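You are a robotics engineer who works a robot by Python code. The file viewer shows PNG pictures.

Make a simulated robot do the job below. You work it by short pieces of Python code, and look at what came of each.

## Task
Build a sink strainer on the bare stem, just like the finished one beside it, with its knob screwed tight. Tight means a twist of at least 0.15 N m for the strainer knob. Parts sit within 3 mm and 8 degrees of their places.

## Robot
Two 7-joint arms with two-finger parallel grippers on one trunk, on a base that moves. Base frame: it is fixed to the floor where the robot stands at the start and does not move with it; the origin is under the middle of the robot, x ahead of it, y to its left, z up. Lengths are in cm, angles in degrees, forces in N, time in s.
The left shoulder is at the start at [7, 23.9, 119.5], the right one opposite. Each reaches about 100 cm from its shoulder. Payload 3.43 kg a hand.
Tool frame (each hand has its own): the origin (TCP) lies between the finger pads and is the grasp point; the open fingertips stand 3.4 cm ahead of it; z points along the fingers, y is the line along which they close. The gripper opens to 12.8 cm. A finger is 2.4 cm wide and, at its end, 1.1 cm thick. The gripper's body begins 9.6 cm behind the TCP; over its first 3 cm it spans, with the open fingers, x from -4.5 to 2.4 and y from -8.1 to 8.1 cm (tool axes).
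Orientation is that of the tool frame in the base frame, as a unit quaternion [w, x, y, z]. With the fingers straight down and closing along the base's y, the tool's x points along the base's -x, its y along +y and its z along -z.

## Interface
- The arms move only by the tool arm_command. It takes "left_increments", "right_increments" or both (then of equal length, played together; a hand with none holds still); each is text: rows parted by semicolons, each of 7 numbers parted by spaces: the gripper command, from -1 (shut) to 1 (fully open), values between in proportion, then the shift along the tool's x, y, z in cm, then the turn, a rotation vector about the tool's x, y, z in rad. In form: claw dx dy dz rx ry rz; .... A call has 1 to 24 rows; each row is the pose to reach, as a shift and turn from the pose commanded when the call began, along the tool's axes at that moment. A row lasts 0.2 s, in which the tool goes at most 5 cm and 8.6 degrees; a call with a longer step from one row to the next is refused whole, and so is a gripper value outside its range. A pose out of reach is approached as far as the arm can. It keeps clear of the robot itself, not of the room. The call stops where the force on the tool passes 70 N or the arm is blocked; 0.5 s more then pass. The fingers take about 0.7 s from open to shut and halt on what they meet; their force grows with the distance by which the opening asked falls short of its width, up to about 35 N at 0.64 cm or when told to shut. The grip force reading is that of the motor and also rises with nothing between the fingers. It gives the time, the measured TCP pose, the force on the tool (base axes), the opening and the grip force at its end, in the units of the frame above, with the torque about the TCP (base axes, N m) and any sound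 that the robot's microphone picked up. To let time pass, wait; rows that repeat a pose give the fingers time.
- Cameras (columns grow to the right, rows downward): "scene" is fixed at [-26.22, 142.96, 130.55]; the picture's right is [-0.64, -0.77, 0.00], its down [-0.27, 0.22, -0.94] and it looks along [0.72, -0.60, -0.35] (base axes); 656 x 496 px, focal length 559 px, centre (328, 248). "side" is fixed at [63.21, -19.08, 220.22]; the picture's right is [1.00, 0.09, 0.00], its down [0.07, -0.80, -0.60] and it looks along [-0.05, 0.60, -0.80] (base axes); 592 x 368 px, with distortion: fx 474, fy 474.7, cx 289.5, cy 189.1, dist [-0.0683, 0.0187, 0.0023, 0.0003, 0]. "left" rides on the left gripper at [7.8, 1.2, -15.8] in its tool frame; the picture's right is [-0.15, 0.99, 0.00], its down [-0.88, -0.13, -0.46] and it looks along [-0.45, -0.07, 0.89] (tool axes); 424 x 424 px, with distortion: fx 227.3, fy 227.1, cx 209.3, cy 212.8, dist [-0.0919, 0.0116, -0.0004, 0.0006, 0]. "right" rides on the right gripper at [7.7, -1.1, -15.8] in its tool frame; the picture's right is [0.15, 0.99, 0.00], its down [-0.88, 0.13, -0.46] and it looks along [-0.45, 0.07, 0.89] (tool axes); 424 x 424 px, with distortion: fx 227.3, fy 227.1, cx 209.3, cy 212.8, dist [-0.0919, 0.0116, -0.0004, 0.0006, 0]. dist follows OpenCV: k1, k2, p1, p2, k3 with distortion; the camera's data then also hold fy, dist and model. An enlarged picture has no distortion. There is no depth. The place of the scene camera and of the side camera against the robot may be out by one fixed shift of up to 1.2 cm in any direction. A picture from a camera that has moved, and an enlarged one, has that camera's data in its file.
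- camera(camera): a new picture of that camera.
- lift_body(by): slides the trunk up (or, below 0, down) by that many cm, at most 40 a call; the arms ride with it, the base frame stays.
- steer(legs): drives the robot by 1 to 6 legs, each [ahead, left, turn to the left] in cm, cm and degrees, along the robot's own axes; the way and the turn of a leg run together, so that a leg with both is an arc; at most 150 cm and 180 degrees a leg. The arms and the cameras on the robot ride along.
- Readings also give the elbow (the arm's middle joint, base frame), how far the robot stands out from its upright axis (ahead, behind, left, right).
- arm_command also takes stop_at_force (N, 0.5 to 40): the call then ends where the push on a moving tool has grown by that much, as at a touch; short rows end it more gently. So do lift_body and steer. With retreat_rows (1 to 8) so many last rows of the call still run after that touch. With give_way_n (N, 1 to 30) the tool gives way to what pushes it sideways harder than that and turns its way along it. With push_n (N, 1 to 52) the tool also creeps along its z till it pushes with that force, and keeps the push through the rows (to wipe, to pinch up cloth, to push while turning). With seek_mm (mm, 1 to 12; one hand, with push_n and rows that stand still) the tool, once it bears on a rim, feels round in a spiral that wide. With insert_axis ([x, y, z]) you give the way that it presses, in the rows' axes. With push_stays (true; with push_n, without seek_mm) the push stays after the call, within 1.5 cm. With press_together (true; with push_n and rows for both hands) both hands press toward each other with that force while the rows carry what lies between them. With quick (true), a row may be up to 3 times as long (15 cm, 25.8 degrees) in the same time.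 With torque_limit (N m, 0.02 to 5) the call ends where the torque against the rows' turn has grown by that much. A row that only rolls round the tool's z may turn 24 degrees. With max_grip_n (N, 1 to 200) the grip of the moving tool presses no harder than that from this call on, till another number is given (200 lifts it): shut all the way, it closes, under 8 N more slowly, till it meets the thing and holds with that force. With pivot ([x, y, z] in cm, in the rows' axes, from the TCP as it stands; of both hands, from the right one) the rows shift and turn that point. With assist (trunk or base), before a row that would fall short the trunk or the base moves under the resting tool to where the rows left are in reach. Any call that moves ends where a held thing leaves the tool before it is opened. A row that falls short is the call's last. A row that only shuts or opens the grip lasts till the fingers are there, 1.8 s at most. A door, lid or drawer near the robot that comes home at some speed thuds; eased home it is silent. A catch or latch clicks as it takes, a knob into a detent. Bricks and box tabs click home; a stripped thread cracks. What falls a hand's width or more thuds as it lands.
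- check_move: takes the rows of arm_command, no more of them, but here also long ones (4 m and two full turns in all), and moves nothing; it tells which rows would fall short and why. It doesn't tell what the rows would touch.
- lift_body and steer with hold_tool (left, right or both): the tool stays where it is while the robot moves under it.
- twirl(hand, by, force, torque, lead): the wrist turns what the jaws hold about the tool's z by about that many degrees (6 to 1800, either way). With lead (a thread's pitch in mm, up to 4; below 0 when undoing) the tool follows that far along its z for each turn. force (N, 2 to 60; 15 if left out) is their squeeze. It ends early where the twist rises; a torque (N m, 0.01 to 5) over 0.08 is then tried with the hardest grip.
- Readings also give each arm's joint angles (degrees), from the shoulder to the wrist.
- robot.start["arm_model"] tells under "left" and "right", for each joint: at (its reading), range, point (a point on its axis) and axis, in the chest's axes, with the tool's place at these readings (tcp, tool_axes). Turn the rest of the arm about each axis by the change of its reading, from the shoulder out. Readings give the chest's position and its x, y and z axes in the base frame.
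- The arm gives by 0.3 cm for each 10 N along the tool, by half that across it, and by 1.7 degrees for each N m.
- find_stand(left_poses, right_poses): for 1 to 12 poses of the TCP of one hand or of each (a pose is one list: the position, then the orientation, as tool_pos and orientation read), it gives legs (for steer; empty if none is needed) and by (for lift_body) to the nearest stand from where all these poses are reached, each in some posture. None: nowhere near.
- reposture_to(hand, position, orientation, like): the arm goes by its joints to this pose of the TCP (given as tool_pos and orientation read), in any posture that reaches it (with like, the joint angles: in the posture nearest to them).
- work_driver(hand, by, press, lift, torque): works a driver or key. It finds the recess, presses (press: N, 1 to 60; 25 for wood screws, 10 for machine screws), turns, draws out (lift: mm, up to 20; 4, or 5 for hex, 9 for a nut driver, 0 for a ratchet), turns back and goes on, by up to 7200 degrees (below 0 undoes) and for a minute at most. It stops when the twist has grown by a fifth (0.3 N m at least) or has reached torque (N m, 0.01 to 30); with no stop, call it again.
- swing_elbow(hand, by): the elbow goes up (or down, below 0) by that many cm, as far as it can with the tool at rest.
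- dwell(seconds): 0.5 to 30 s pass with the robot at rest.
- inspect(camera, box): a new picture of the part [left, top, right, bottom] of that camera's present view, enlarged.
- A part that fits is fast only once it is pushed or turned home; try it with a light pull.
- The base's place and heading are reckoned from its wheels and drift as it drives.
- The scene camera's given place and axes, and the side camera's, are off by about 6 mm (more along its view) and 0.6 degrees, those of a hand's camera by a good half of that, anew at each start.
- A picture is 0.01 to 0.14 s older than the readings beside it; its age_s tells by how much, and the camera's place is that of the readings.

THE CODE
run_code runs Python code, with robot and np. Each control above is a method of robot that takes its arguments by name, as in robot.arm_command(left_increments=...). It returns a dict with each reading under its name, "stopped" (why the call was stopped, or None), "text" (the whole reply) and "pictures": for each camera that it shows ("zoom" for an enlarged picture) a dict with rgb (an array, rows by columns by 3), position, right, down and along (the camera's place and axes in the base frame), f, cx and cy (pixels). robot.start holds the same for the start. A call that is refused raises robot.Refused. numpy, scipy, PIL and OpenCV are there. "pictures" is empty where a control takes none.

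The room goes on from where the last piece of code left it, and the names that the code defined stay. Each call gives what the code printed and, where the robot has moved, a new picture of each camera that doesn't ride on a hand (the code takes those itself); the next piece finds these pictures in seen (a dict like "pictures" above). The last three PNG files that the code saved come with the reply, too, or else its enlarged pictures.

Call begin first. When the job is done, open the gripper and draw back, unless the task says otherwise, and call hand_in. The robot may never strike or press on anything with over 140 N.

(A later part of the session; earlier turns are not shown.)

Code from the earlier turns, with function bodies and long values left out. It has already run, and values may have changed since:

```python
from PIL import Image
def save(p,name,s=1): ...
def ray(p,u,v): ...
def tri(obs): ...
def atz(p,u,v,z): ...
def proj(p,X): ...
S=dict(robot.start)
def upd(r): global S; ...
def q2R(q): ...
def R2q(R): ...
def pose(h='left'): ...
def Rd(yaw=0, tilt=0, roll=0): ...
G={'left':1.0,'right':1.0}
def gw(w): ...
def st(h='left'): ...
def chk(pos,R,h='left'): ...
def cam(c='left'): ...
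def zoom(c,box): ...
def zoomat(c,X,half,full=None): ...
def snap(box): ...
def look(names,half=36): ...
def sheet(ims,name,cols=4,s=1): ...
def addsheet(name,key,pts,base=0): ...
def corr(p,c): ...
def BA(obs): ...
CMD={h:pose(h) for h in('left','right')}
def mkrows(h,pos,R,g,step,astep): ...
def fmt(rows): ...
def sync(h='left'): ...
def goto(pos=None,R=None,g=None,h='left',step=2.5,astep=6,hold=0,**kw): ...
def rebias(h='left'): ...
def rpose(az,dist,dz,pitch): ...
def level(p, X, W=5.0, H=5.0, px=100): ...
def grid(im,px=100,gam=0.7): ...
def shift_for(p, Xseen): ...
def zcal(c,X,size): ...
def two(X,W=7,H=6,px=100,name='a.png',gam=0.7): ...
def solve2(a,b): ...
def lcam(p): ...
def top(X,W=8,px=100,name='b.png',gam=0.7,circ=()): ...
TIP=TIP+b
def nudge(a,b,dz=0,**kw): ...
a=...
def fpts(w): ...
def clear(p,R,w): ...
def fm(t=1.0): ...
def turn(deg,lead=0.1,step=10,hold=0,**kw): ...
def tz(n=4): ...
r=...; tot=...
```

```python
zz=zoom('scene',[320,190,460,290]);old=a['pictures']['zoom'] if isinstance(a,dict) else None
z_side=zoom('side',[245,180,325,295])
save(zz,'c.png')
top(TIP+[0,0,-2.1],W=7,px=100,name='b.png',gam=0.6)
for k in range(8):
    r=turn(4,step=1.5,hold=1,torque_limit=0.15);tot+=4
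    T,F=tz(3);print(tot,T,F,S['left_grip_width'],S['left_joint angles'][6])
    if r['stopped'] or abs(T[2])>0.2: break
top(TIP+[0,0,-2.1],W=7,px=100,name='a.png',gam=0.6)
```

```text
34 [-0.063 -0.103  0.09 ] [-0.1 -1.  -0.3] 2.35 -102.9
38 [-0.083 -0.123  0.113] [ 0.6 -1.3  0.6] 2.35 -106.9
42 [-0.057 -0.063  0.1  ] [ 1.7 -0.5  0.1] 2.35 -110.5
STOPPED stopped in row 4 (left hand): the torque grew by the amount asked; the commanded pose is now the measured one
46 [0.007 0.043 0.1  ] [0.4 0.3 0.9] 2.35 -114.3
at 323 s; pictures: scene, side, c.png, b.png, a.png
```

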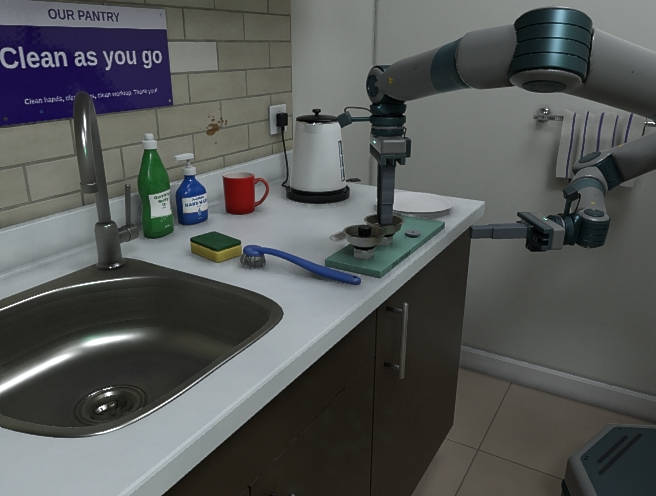

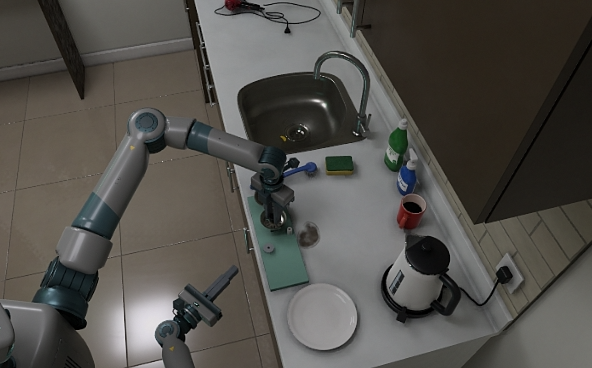

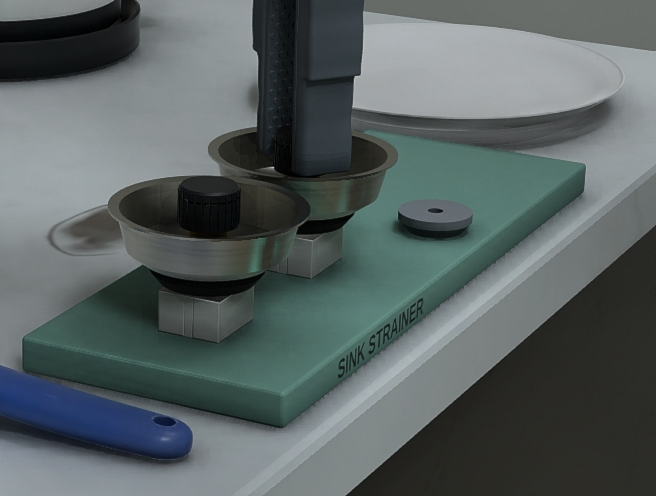

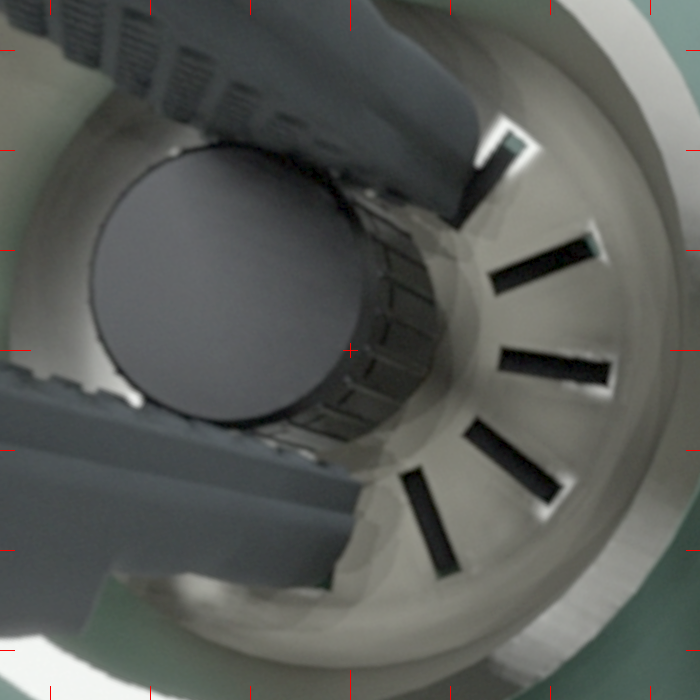

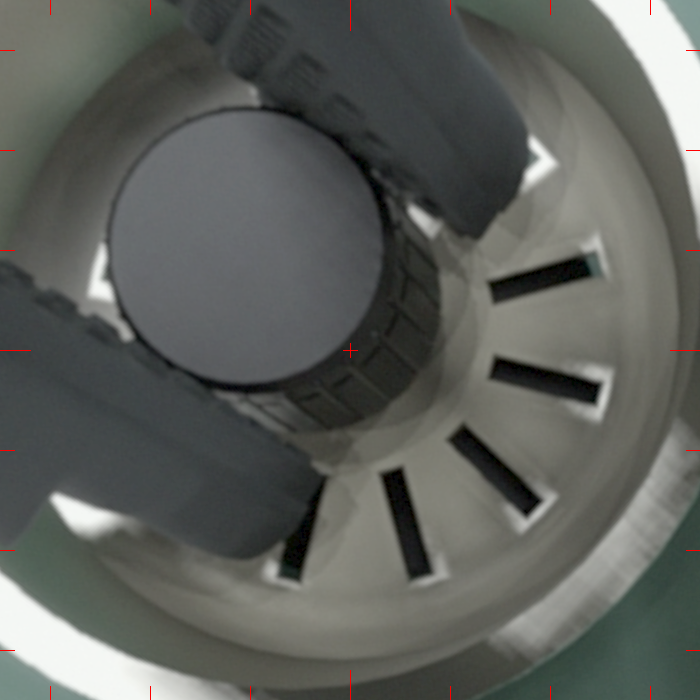

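```python
def knobpic():
    f=lcam(cam('left'));return zoomat('left',[TIP[0],TIP[1],96.3],30,f)
k0=knobpic()
for k in range(3):
    t0=S['time'];r=turn(1.5,step=1.5,torque_limit=0.2);out=[(round(r['time']-t0,1),r['left_torque'][2])]
    for i in range(4):
        r2_=upd(robot.dwell(seconds=0.5));out.append((round(r2_['time']-t0,1),r2_['left_torque'][2]))
    print(out,S['left_grip_width'],S['left_joint angles'][6],S['left_force'])
    if r['stopped']:break
k1=knobpic()
g_=lambda p:(255*(p['rgb']/255.)**0.55).astype(np.uint8)
sheet([g_(k0),g_(k1)],'a.png',2,1.7)
two(TIP+[0,0,-1.5],W=10,H=7,px=72,name='b.png',gam=0.6)
```

```text
[(0.5, 0.1), (1.0, 0.14), (1.5, 0.11), (2.0, 0.1), (2.5, 0.08)] 2.35 -115.9 [-0.3, -1.9, 0.1]
[(0.7, 0.13), (1.2, 0.12), (1.7, 0.1), (2.2, 0.11), (2.7, 0.06)] 2.35 -117.5 [-1.4, -1.3, 1.4]
[(0.5, 0.11), (1.0, 0.14), (1.5, 0.1), (2.0, 0.14), (2.5, 0.08)] 2.35 -118.7 [-0.3, 1.0, 1.8]
at 331 s; pictures: scene, side, a.png, b.png
```

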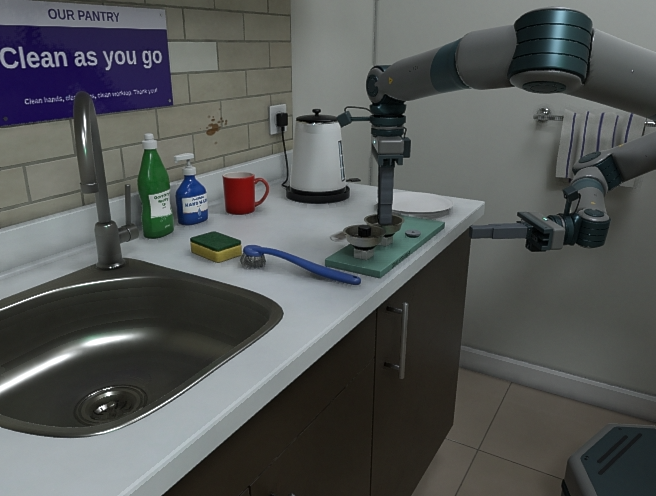

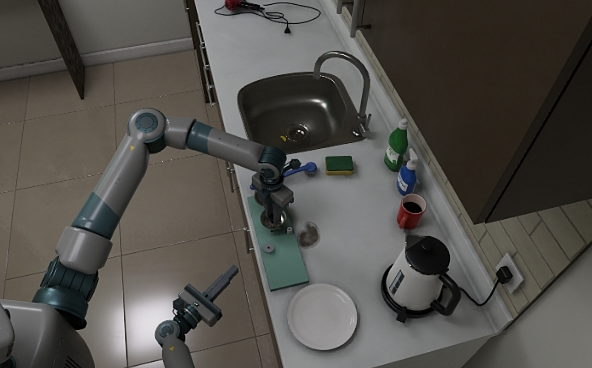

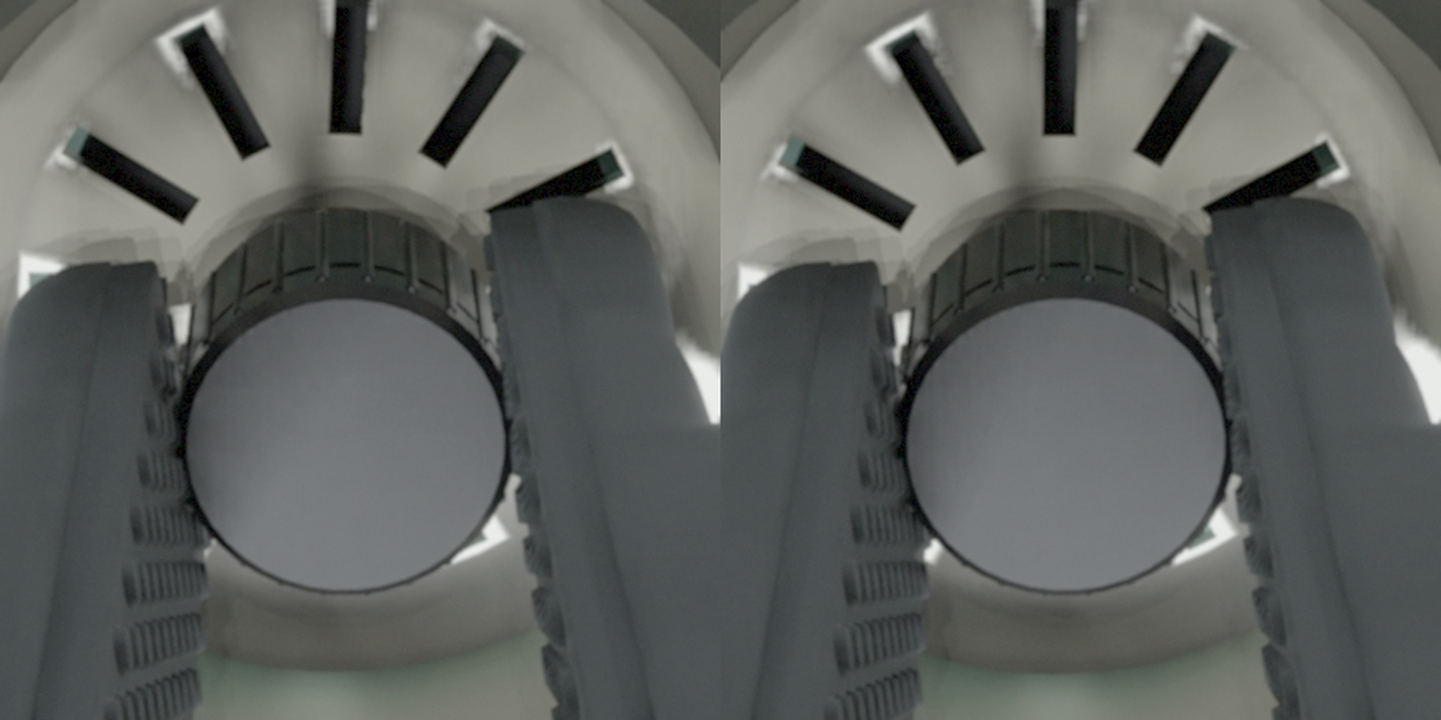

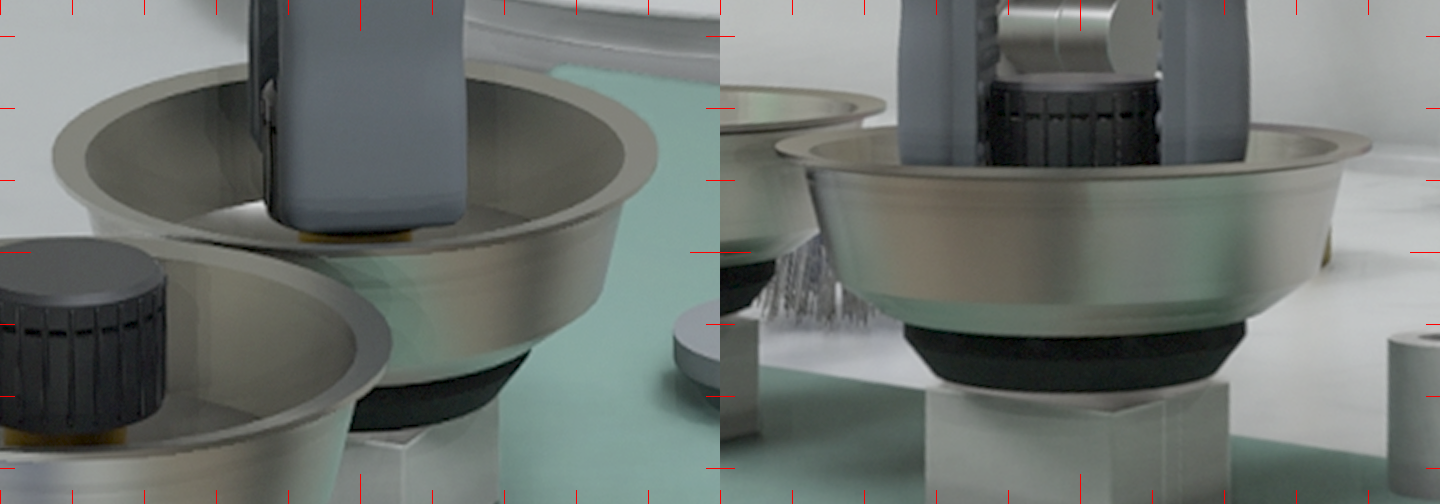

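```python
def regrip(back):
    goto(g=gw(3.6),hold=3)
    p0,Rc=CMD['left'];yaw=np.degrees(np.arctan2(-Rc[1,0],-Rc[0,0]))
    turn(-back,lead=0,step=12)
    goto(R=Rd(yaw+back),hold=1)
    st()
regrip(140)
two(TIP+[0,0,0.2],W=7,H=4,px=100,name='a.png',gam=0.6);top(TIP+[0,0,0.95],W=6,px=110,circ=(1.28,),gam=0.6)
```

```text
left pos [50.97 61.95 99.73] z [ 0.001 -0.008 -1.   ] yaw 11.5 F [0.9, -0.2, -0.4] T [-0.02, -0.01, -0.02] w 3.56 gf 0.1 J [-28.1, 115.1, 9.3, 92.7, 112.7, -69.0, 18.1] stop None
at 336 s; pictures: scene, side, a.png, b.png
```

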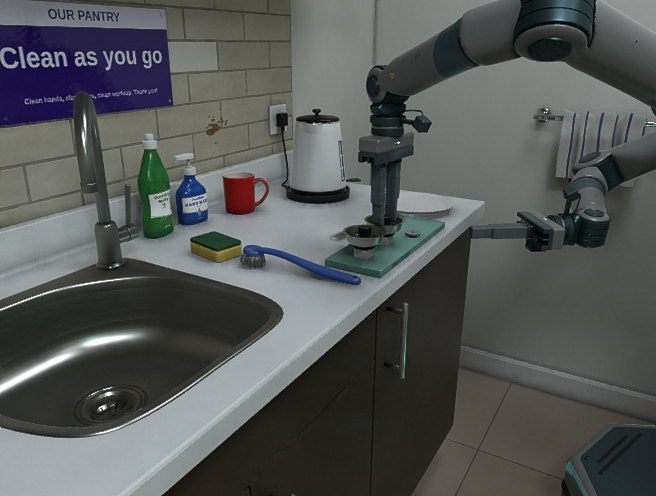

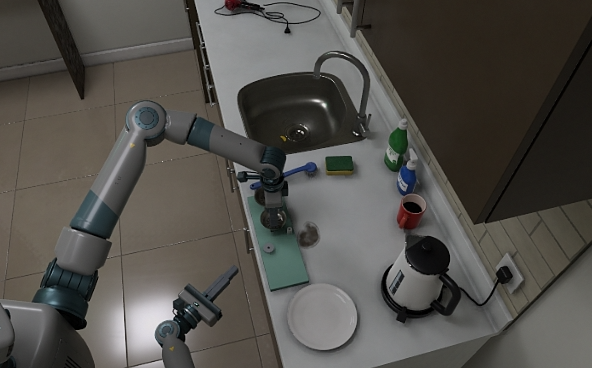

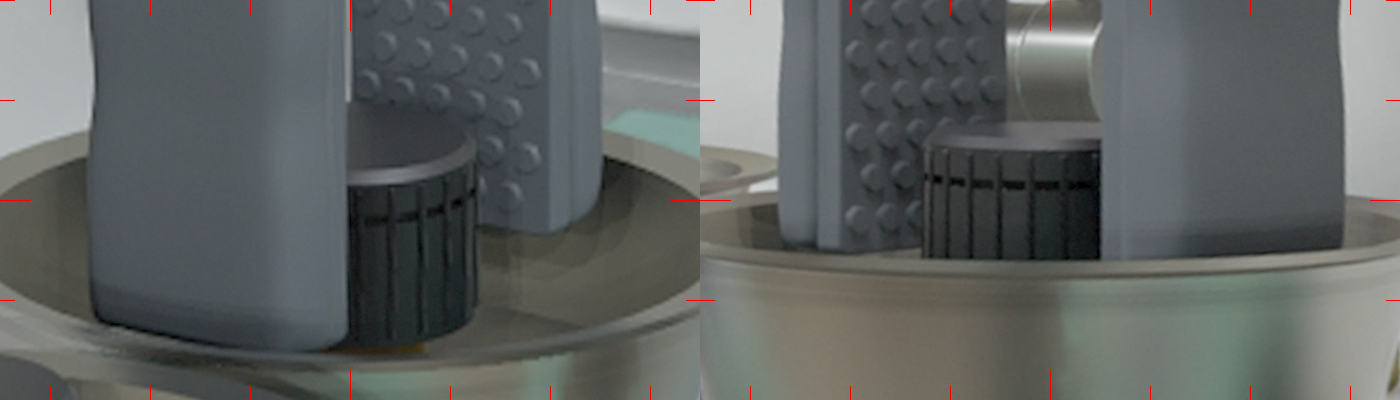

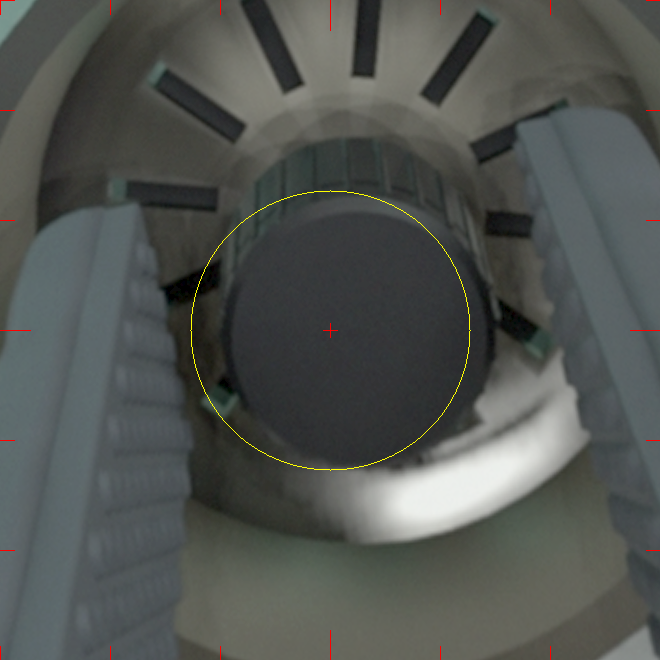

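```python
goto(g=gw(2.9),hold=2)
goto(g=-1,hold=4);print('gripped',tz())
tot=0
for k in range(14):
    r=turn(10,step=2,hold=1,torque_limit=0.3 if k<2 else 0.22);tot+=10
    T,F=tz(5);print(tot,T,F,S['left_grip_width'],S['left_joint angles'][6],[l for l in r['text'].split('\n') if 'sound' in l])
    if r['stopped'] or abs(T[2])>0.2: break
two(TIP+[0,0,-1.5],W=10,H=7,px=72,name='a.png',gam=0.6);top(TIP+[0,0,-2.1],W=7,px=100,name='b.png',gam=0.6)
```

```text
gripped (array([-0.055,  0.075, -0.018]), array([-1.4, -0.2,  1.2]))
10 [ 0.028 -0.024  0.03 ] [-0.2  0.7  0.9] 2.4 9.3 []
20 [-0.124 -0.028  0.096] [ 0.4 -2.4  1.3] 2.37 -1.1 []
30 [ 0.074 -0.02   0.126] [0.8 1.  1.4] 2.36 -10.1 []
STOPPED stopped in row 6 (left hand): the torque grew by the amount asked; the commanded pose is now the measured one
40 [ 0.1   -0.02   0.278] [-0.5  1.2  1.4] 2.4 -18.7 []
at 358 s; pictures: scene, side, a.png, b.png
```

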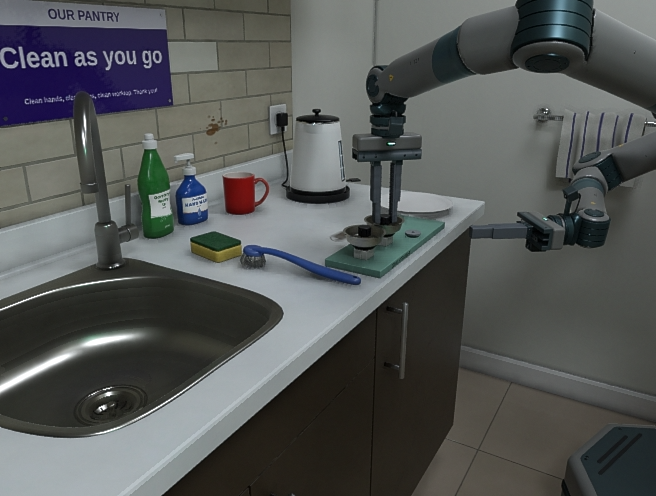

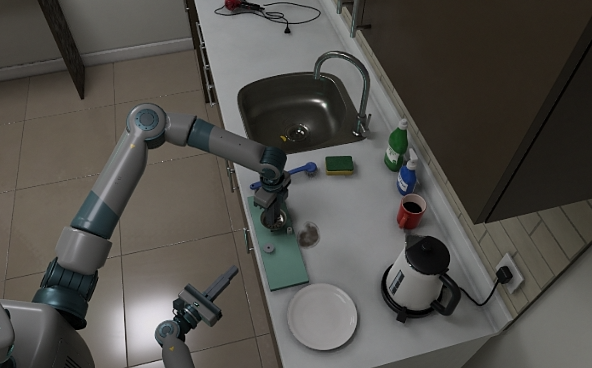

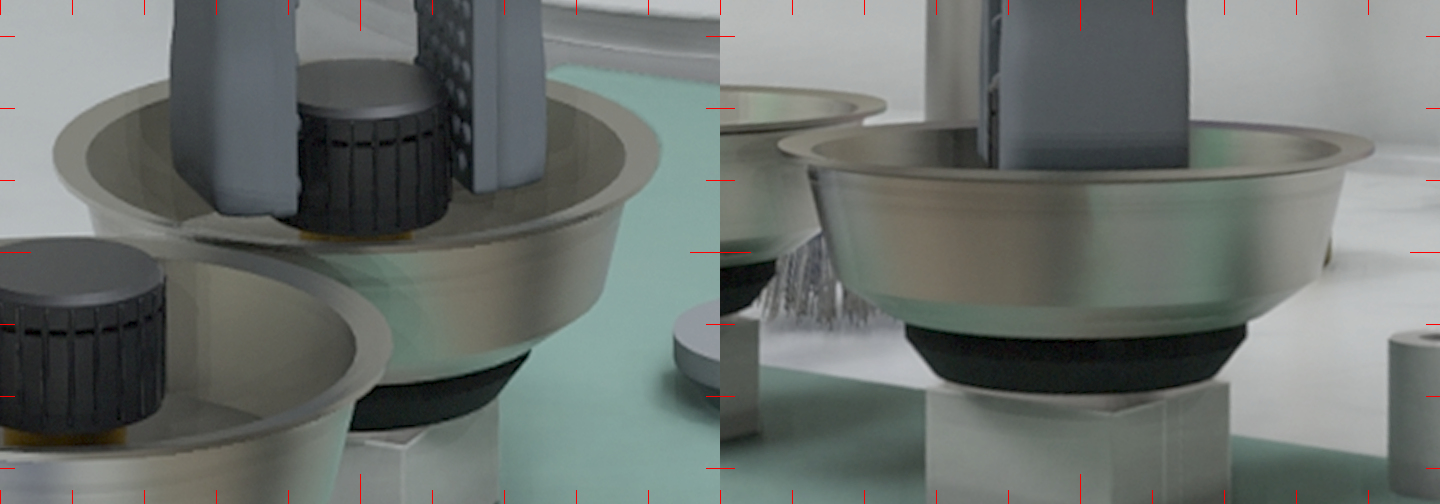

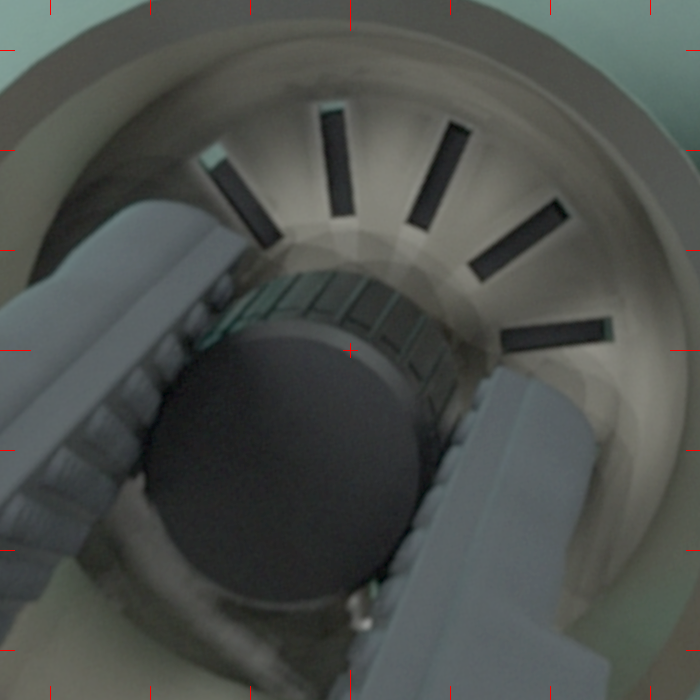

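```python
print(tz(4))
goto(g=gw(3.6),hold=4);print('open',tz(2))
top(TIP+[0,0,-2.1],W=7,px=100,name='c.png',gam=0.6)
regrip(40)
two(TIP+[0,0,0.2],W=7,H=4,px=100,name='a.png',gam=0.6);top(TIP+[0,0,-2.1],W=7,px=100,name='b.png',gam=0.6)
```

```text
(array([ 0.058, -0.02 ,  0.278]), array([0. , 0.9, 1.7]))
open (array([ 0.005, -0.005, -0.015]), array([-0.1,  0.2, -0.6]))
left pos [51.08 61.94 99.74] z [ 0.002 -0.004 -1.   ] yaw 12.9 F [-0.7, -0.3, -0.2] T [0.01, 0.0, -0.01] w 3.58 gf 0.0 J [-28.2, 114.8, 9.6, 92.6, 112.3, -69.4, 19.6] stop None
at 366 s; pictures: scene, side, c.png, a.png, b.png
```

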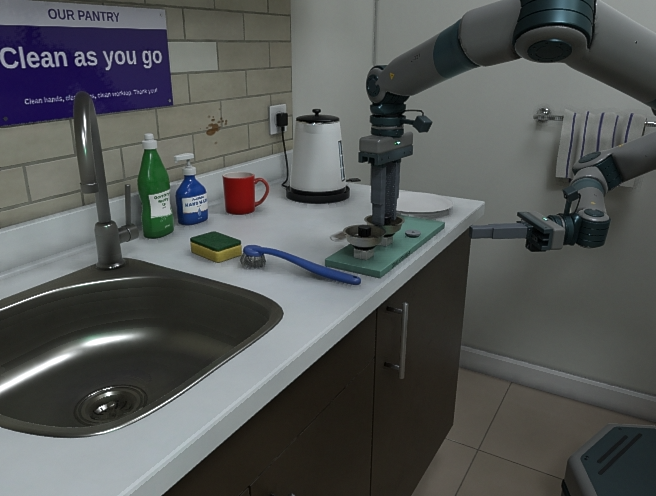

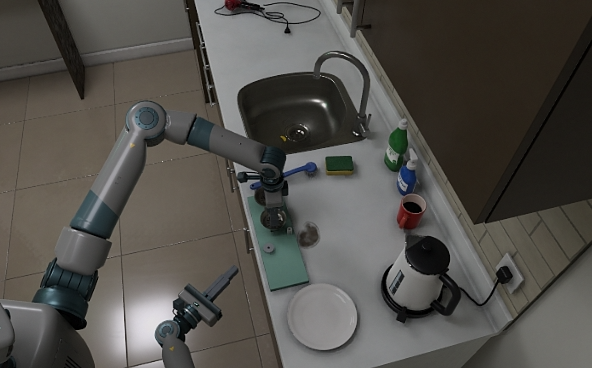

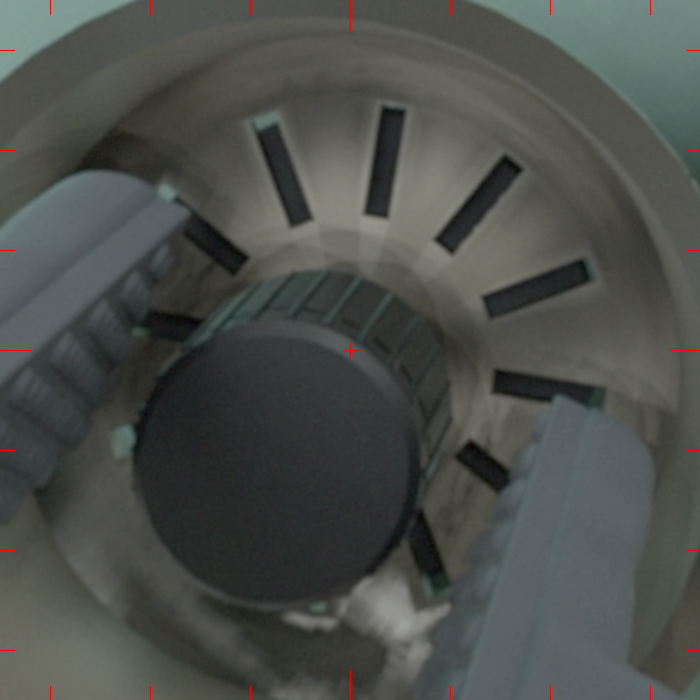

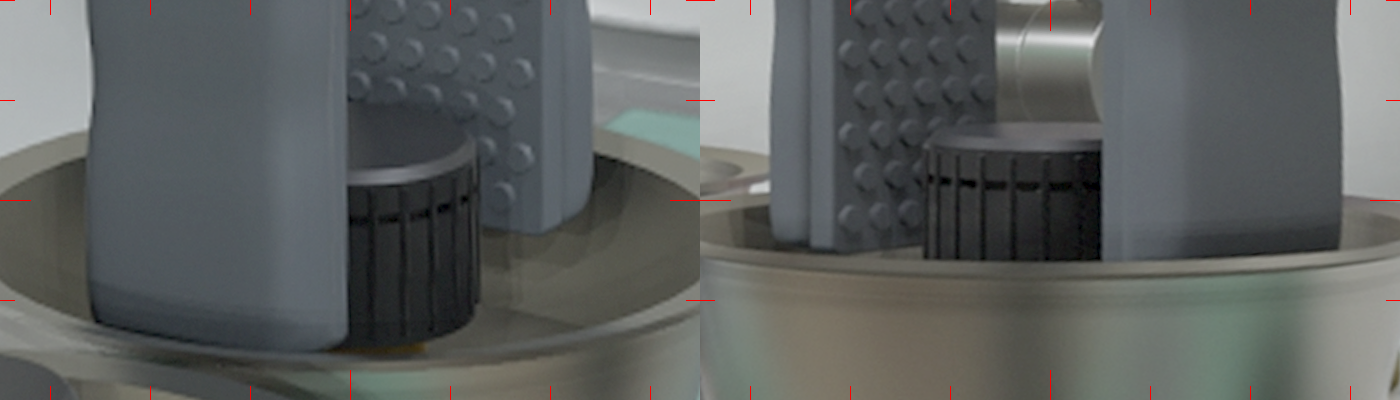

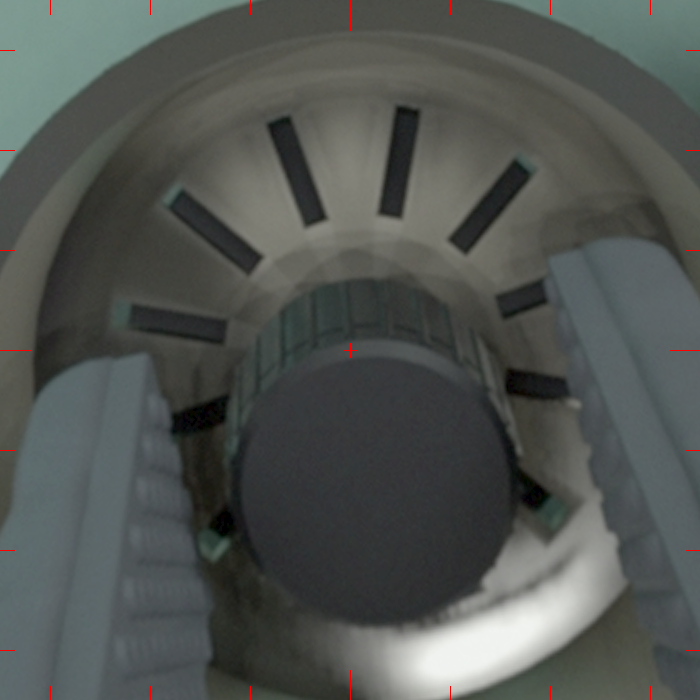

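```python
goto(g=gw(2.9),hold=2)
goto(g=-1,hold=4);print('gripped',tz(3))
tot=0
for k in range(16):
    d=4 if k<2 else 1.5
    r=turn(d,step=1.0,hold=1,torque_limit=0.25);tot+=d
    T,F=tz(4);print(tot,T,F,S['left_grip_width'],S['left_joint angles'][6],[l for l in r['text'].split('\n') if 'sound' in l])
    if r['stopped'] or abs(T[2])>0.19: break
top(TIP+[0,0,-2.1],W=7,px=100,name='b.png',gam=0.6)
```

```text
gripped (array([-0.02,  0.1 , -0.01]), array([-0.9, -0.7,  0.2]))
4 [-0.14  -0.028  0.01 ] [-0.  -2.8 -0.2] 2.37 15.5 []
8 [-0.028  0.065  0.018] [-1.3 -0.4  1.7] 2.37 12.1 []
9.5 [-0.09   0.11   0.048] [-1.5 -1.4  1.6] 2.37 10.7 []
11.0 [-0.115 -0.018  0.12 ] [-0.3 -2.1  1.5] 2.37 9.0 []
12.5 [-0.132 -0.055  0.165] [-0.1 -1.9  1.1] 2.37 7.9 []
14.0 [-0.012  0.055  0.298] [-2.2 -0.9  1.3] 2.37 6.6 []
at 387 s; pictures: scene, side, b.png
```

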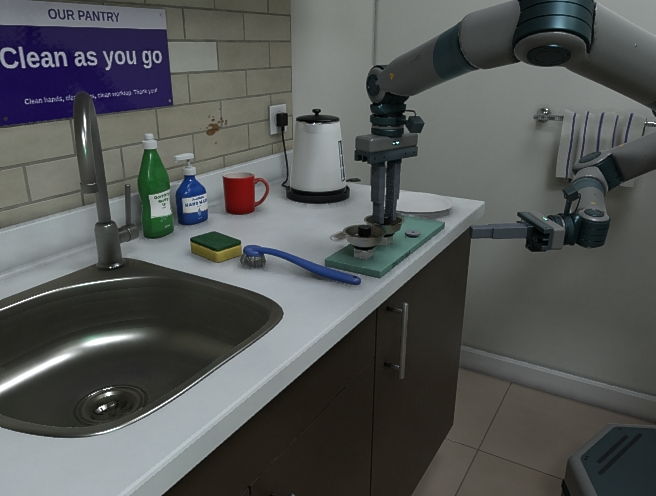

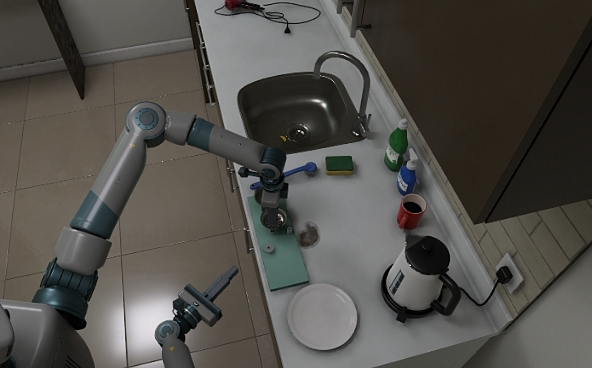

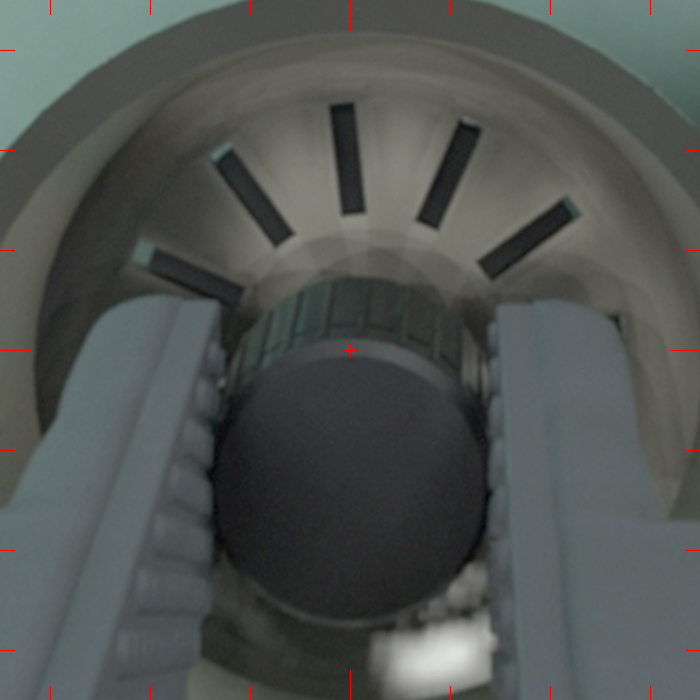

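```python
r=turn(-9,lead=0,step=1.0,hold=1,torque_limit=0.45);print(tz(3))
goto(g=gw(3.7),hold=4);st()
goto([*CMD['left'][0][:2],106],step=0.8);st()
goto([50.5,65.5,106],Rd(19),g=1,hold=2);st()
MID=np.array([49.55,66.1,95.0])
two(MID,W=18,H=9,px=42,name='a.png',gam=0.6);top([49.55,66.1,94.6],W=20,px=45,name='b.png',gam=0.6)
zz=zoom('scene',[320,190,460,290]);save(zz,'c.png',1.5)
```

```text
(array([-0.033, -0.06 ,  0.01 ]), array([ 1. , -0.8,  1.7]))
left pos [51.01 62.12 99.83] z [ 0.006  0.    -1.   ] yaw 7.7 F [0.1, -0.8, -0.8] T [0.03, -0.04, 0.02] w 3.67 gf 0.0 J [-28.1, 114.2, 10.2, 93.1, 111.2, -69.7, 15.2] stop None
left pos [ 50.97  62.09 105.95] z [ 0.006  0.    -1.   ] yaw 7.7 F [-0.5, 0.7, -0.9] T [-0.02, -0.03, 0.01] w 3.67 gf 0.1 J [-22.4, 116.1, 10.9, 91.2, 114.1, -76.6, 13.8] stop None
left pos [ 50.45  65.57 106.03] z [ 0.003 -0.004 -1.   ] yaw 18.5 F [0.3, 0.2, 0.3] T [0.0, -0.02, -0.04] w 12.81 gf 0.1 J [-21.2, 115.0, 8.7, 86.6, 114.6, -77.7, 19.0] stop None
at 395 s; pictures: scene, side, a.png, b.png, c.png
```

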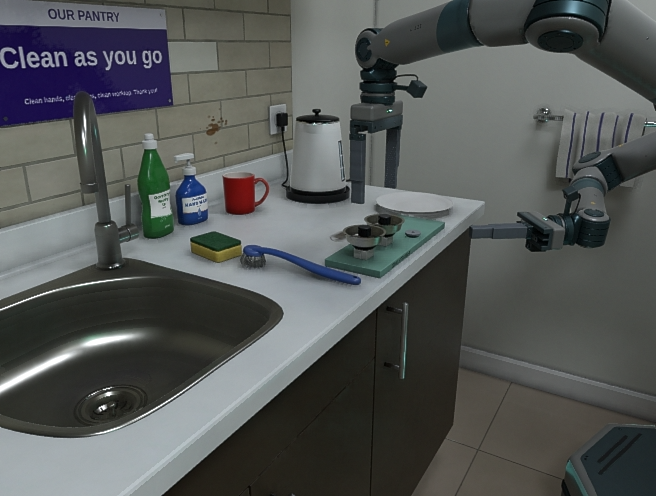

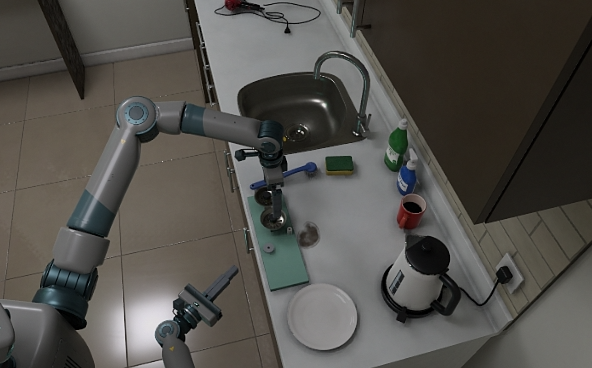

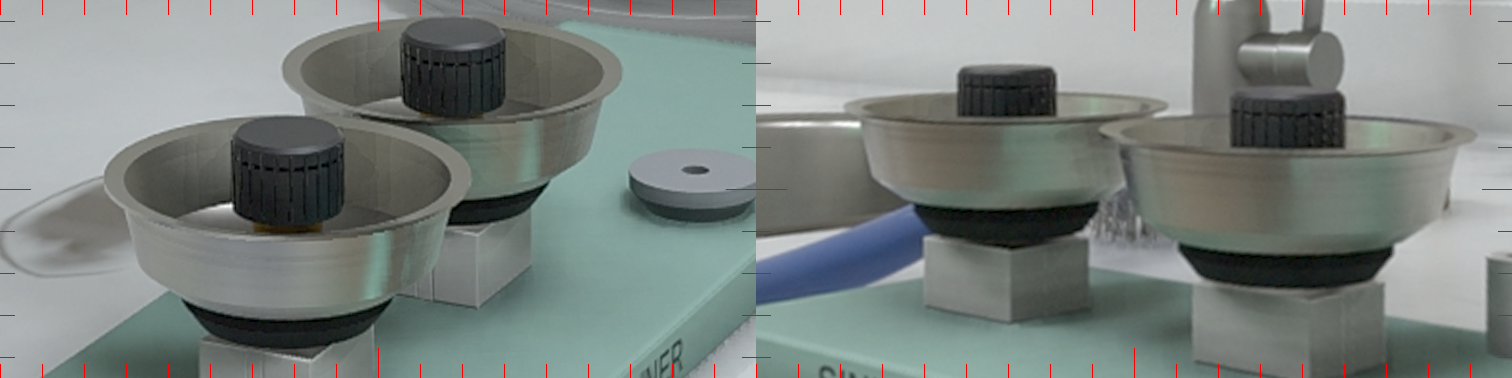

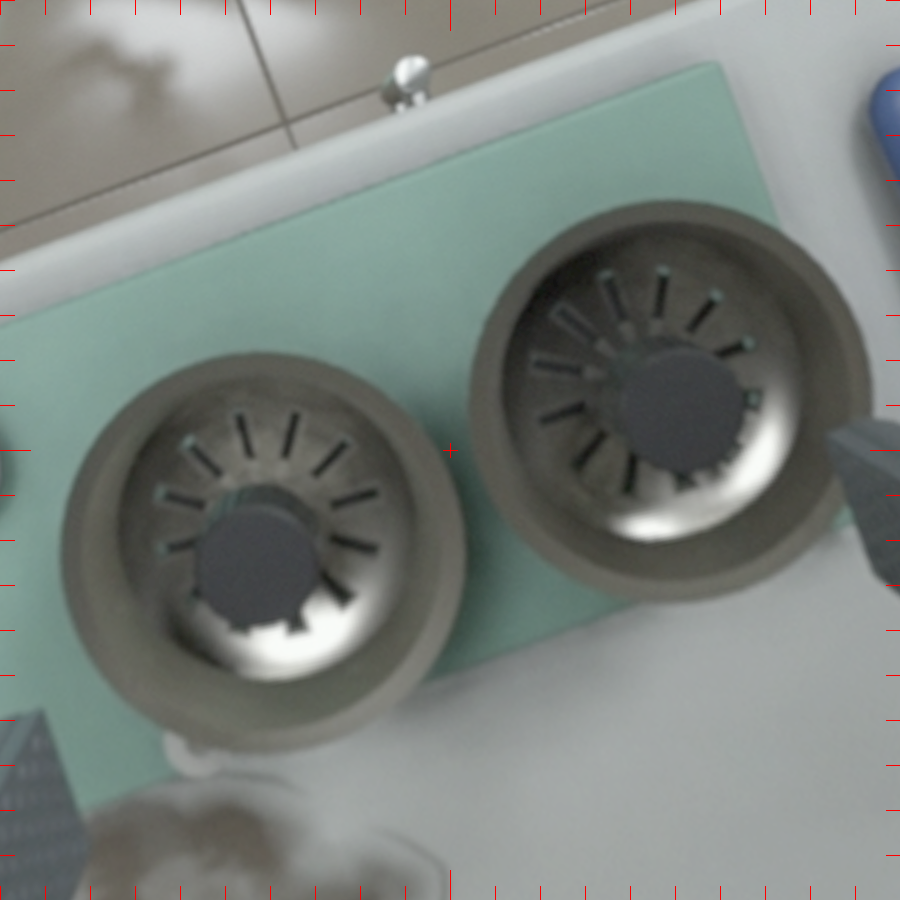

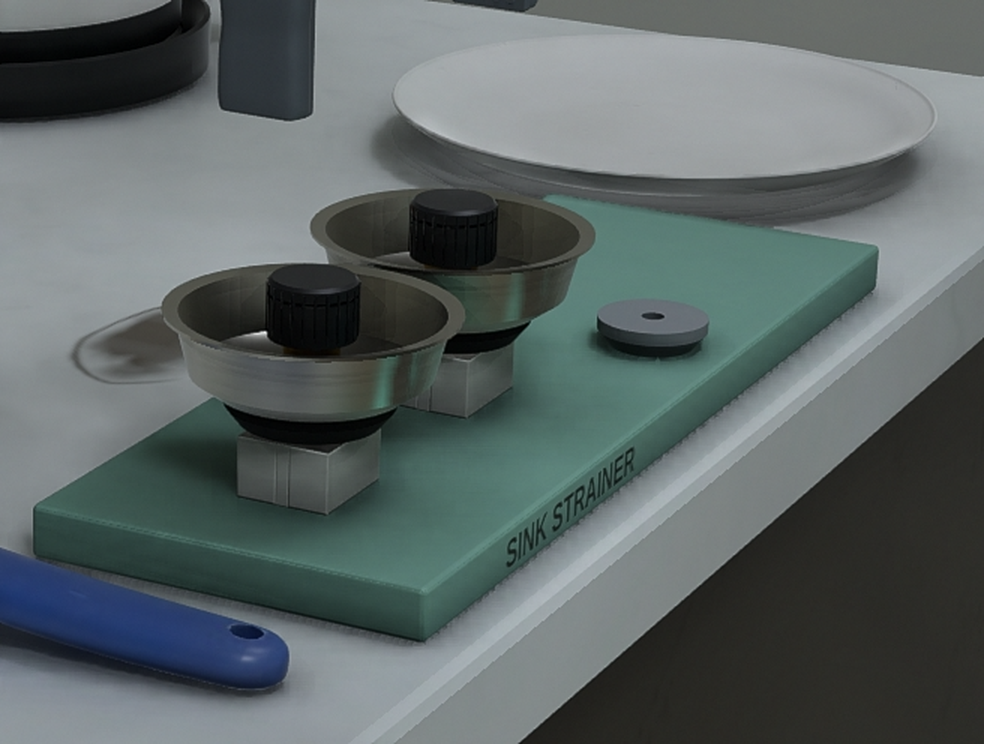

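```python
ims=[]
for X in([48.16,70.36,95.0],[TIP[0],TIP[1],95.0]):
    zz=zcal('right',X,10);im,_=level(zz,X,10,8,70);ims.append(grid(im,70,0.6))
Image.fromarray(np.hstack(ims)).save('a.png')
goto([44,56,119],Rd(10),g=1,step=2);st()
goto([41,32,106],h='right',step=2);goto(g=1,h='right',hold=4);st('right')
robot.dwell(seconds=2)
save(zoom('scene',[320,190,460,290]),'b.png',1.5);save(zoom('side',[245,180,325,295]),'c.png',2)
```

```text
left pos [ 43.72  56.14 118.98] z [ 0.004  0.    -1.   ] yaw 9.8 F [-0.1, -0.9, 0.5] T [0.0, -0.02, 0.0] w 12.81 gf 0.0 J [0.9, 119.5, 6.6, 102.3, 120.1, -90.0, 23.8] stop None
right pos [ 40.81  31.86 106.24] z [0.547 0.837 0.005] yaw 84.7 F [0.2, 0.1, -0.5] T [0.0, 0.02, 0.0] w 12.8 gf 0.2 J [72.6, -6.7, -101.1, 122.5, -19.3, -73.8, -91.8] stop None
at 404 s; pictures: scene, side, a.png, b.png, c.png
```

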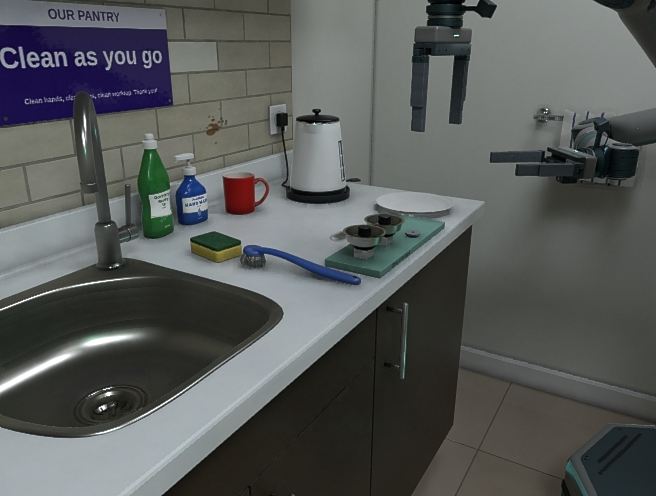

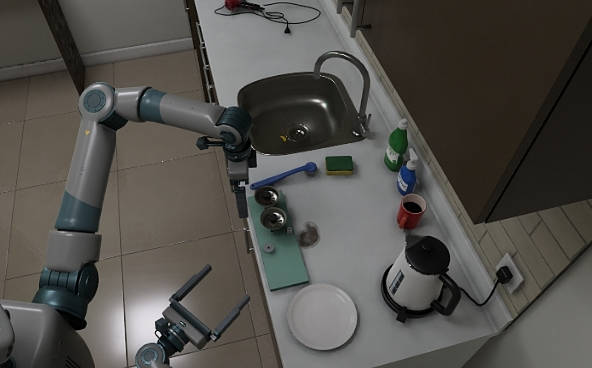

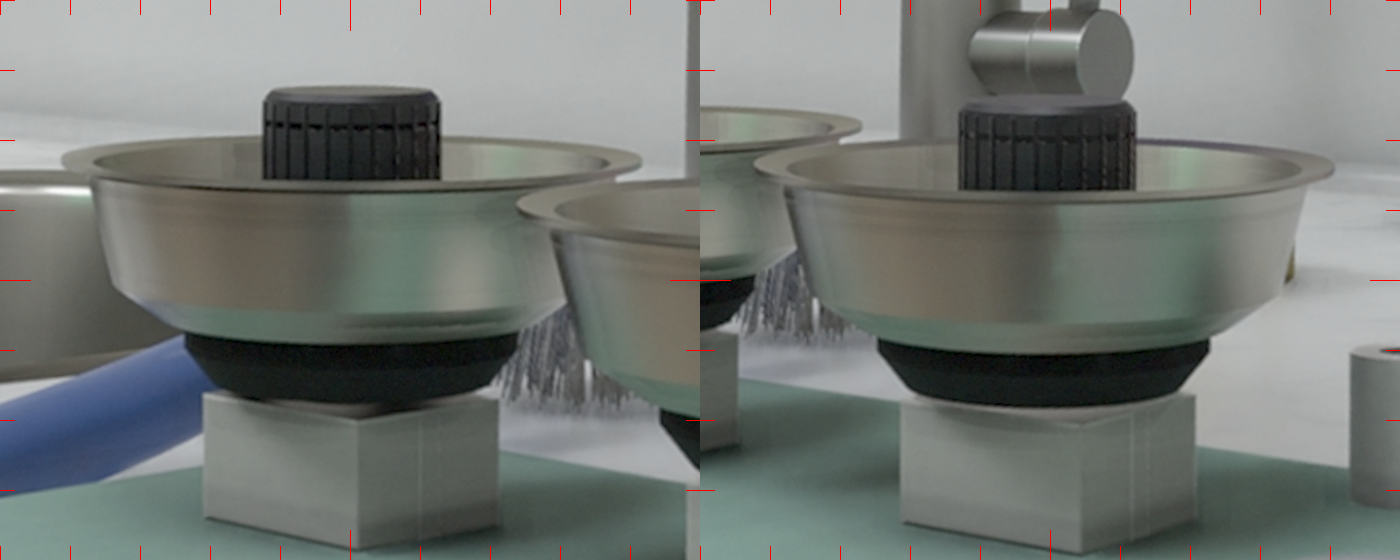

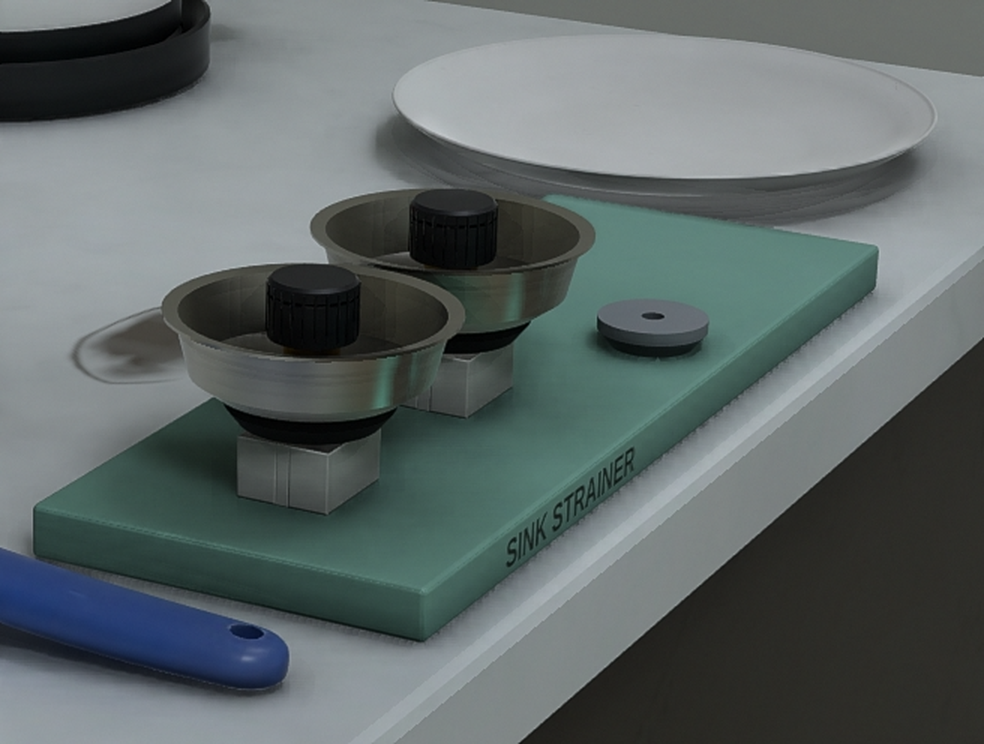

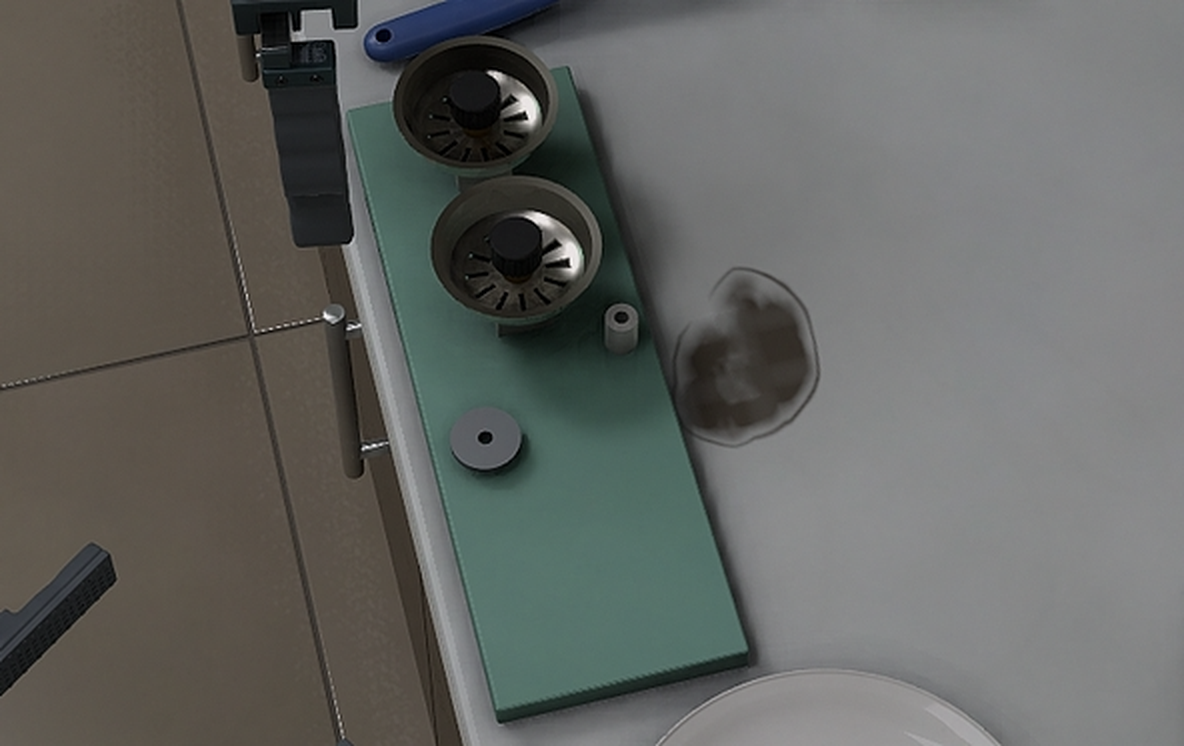

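Request:
hand_in()

```text
Handed in.
```

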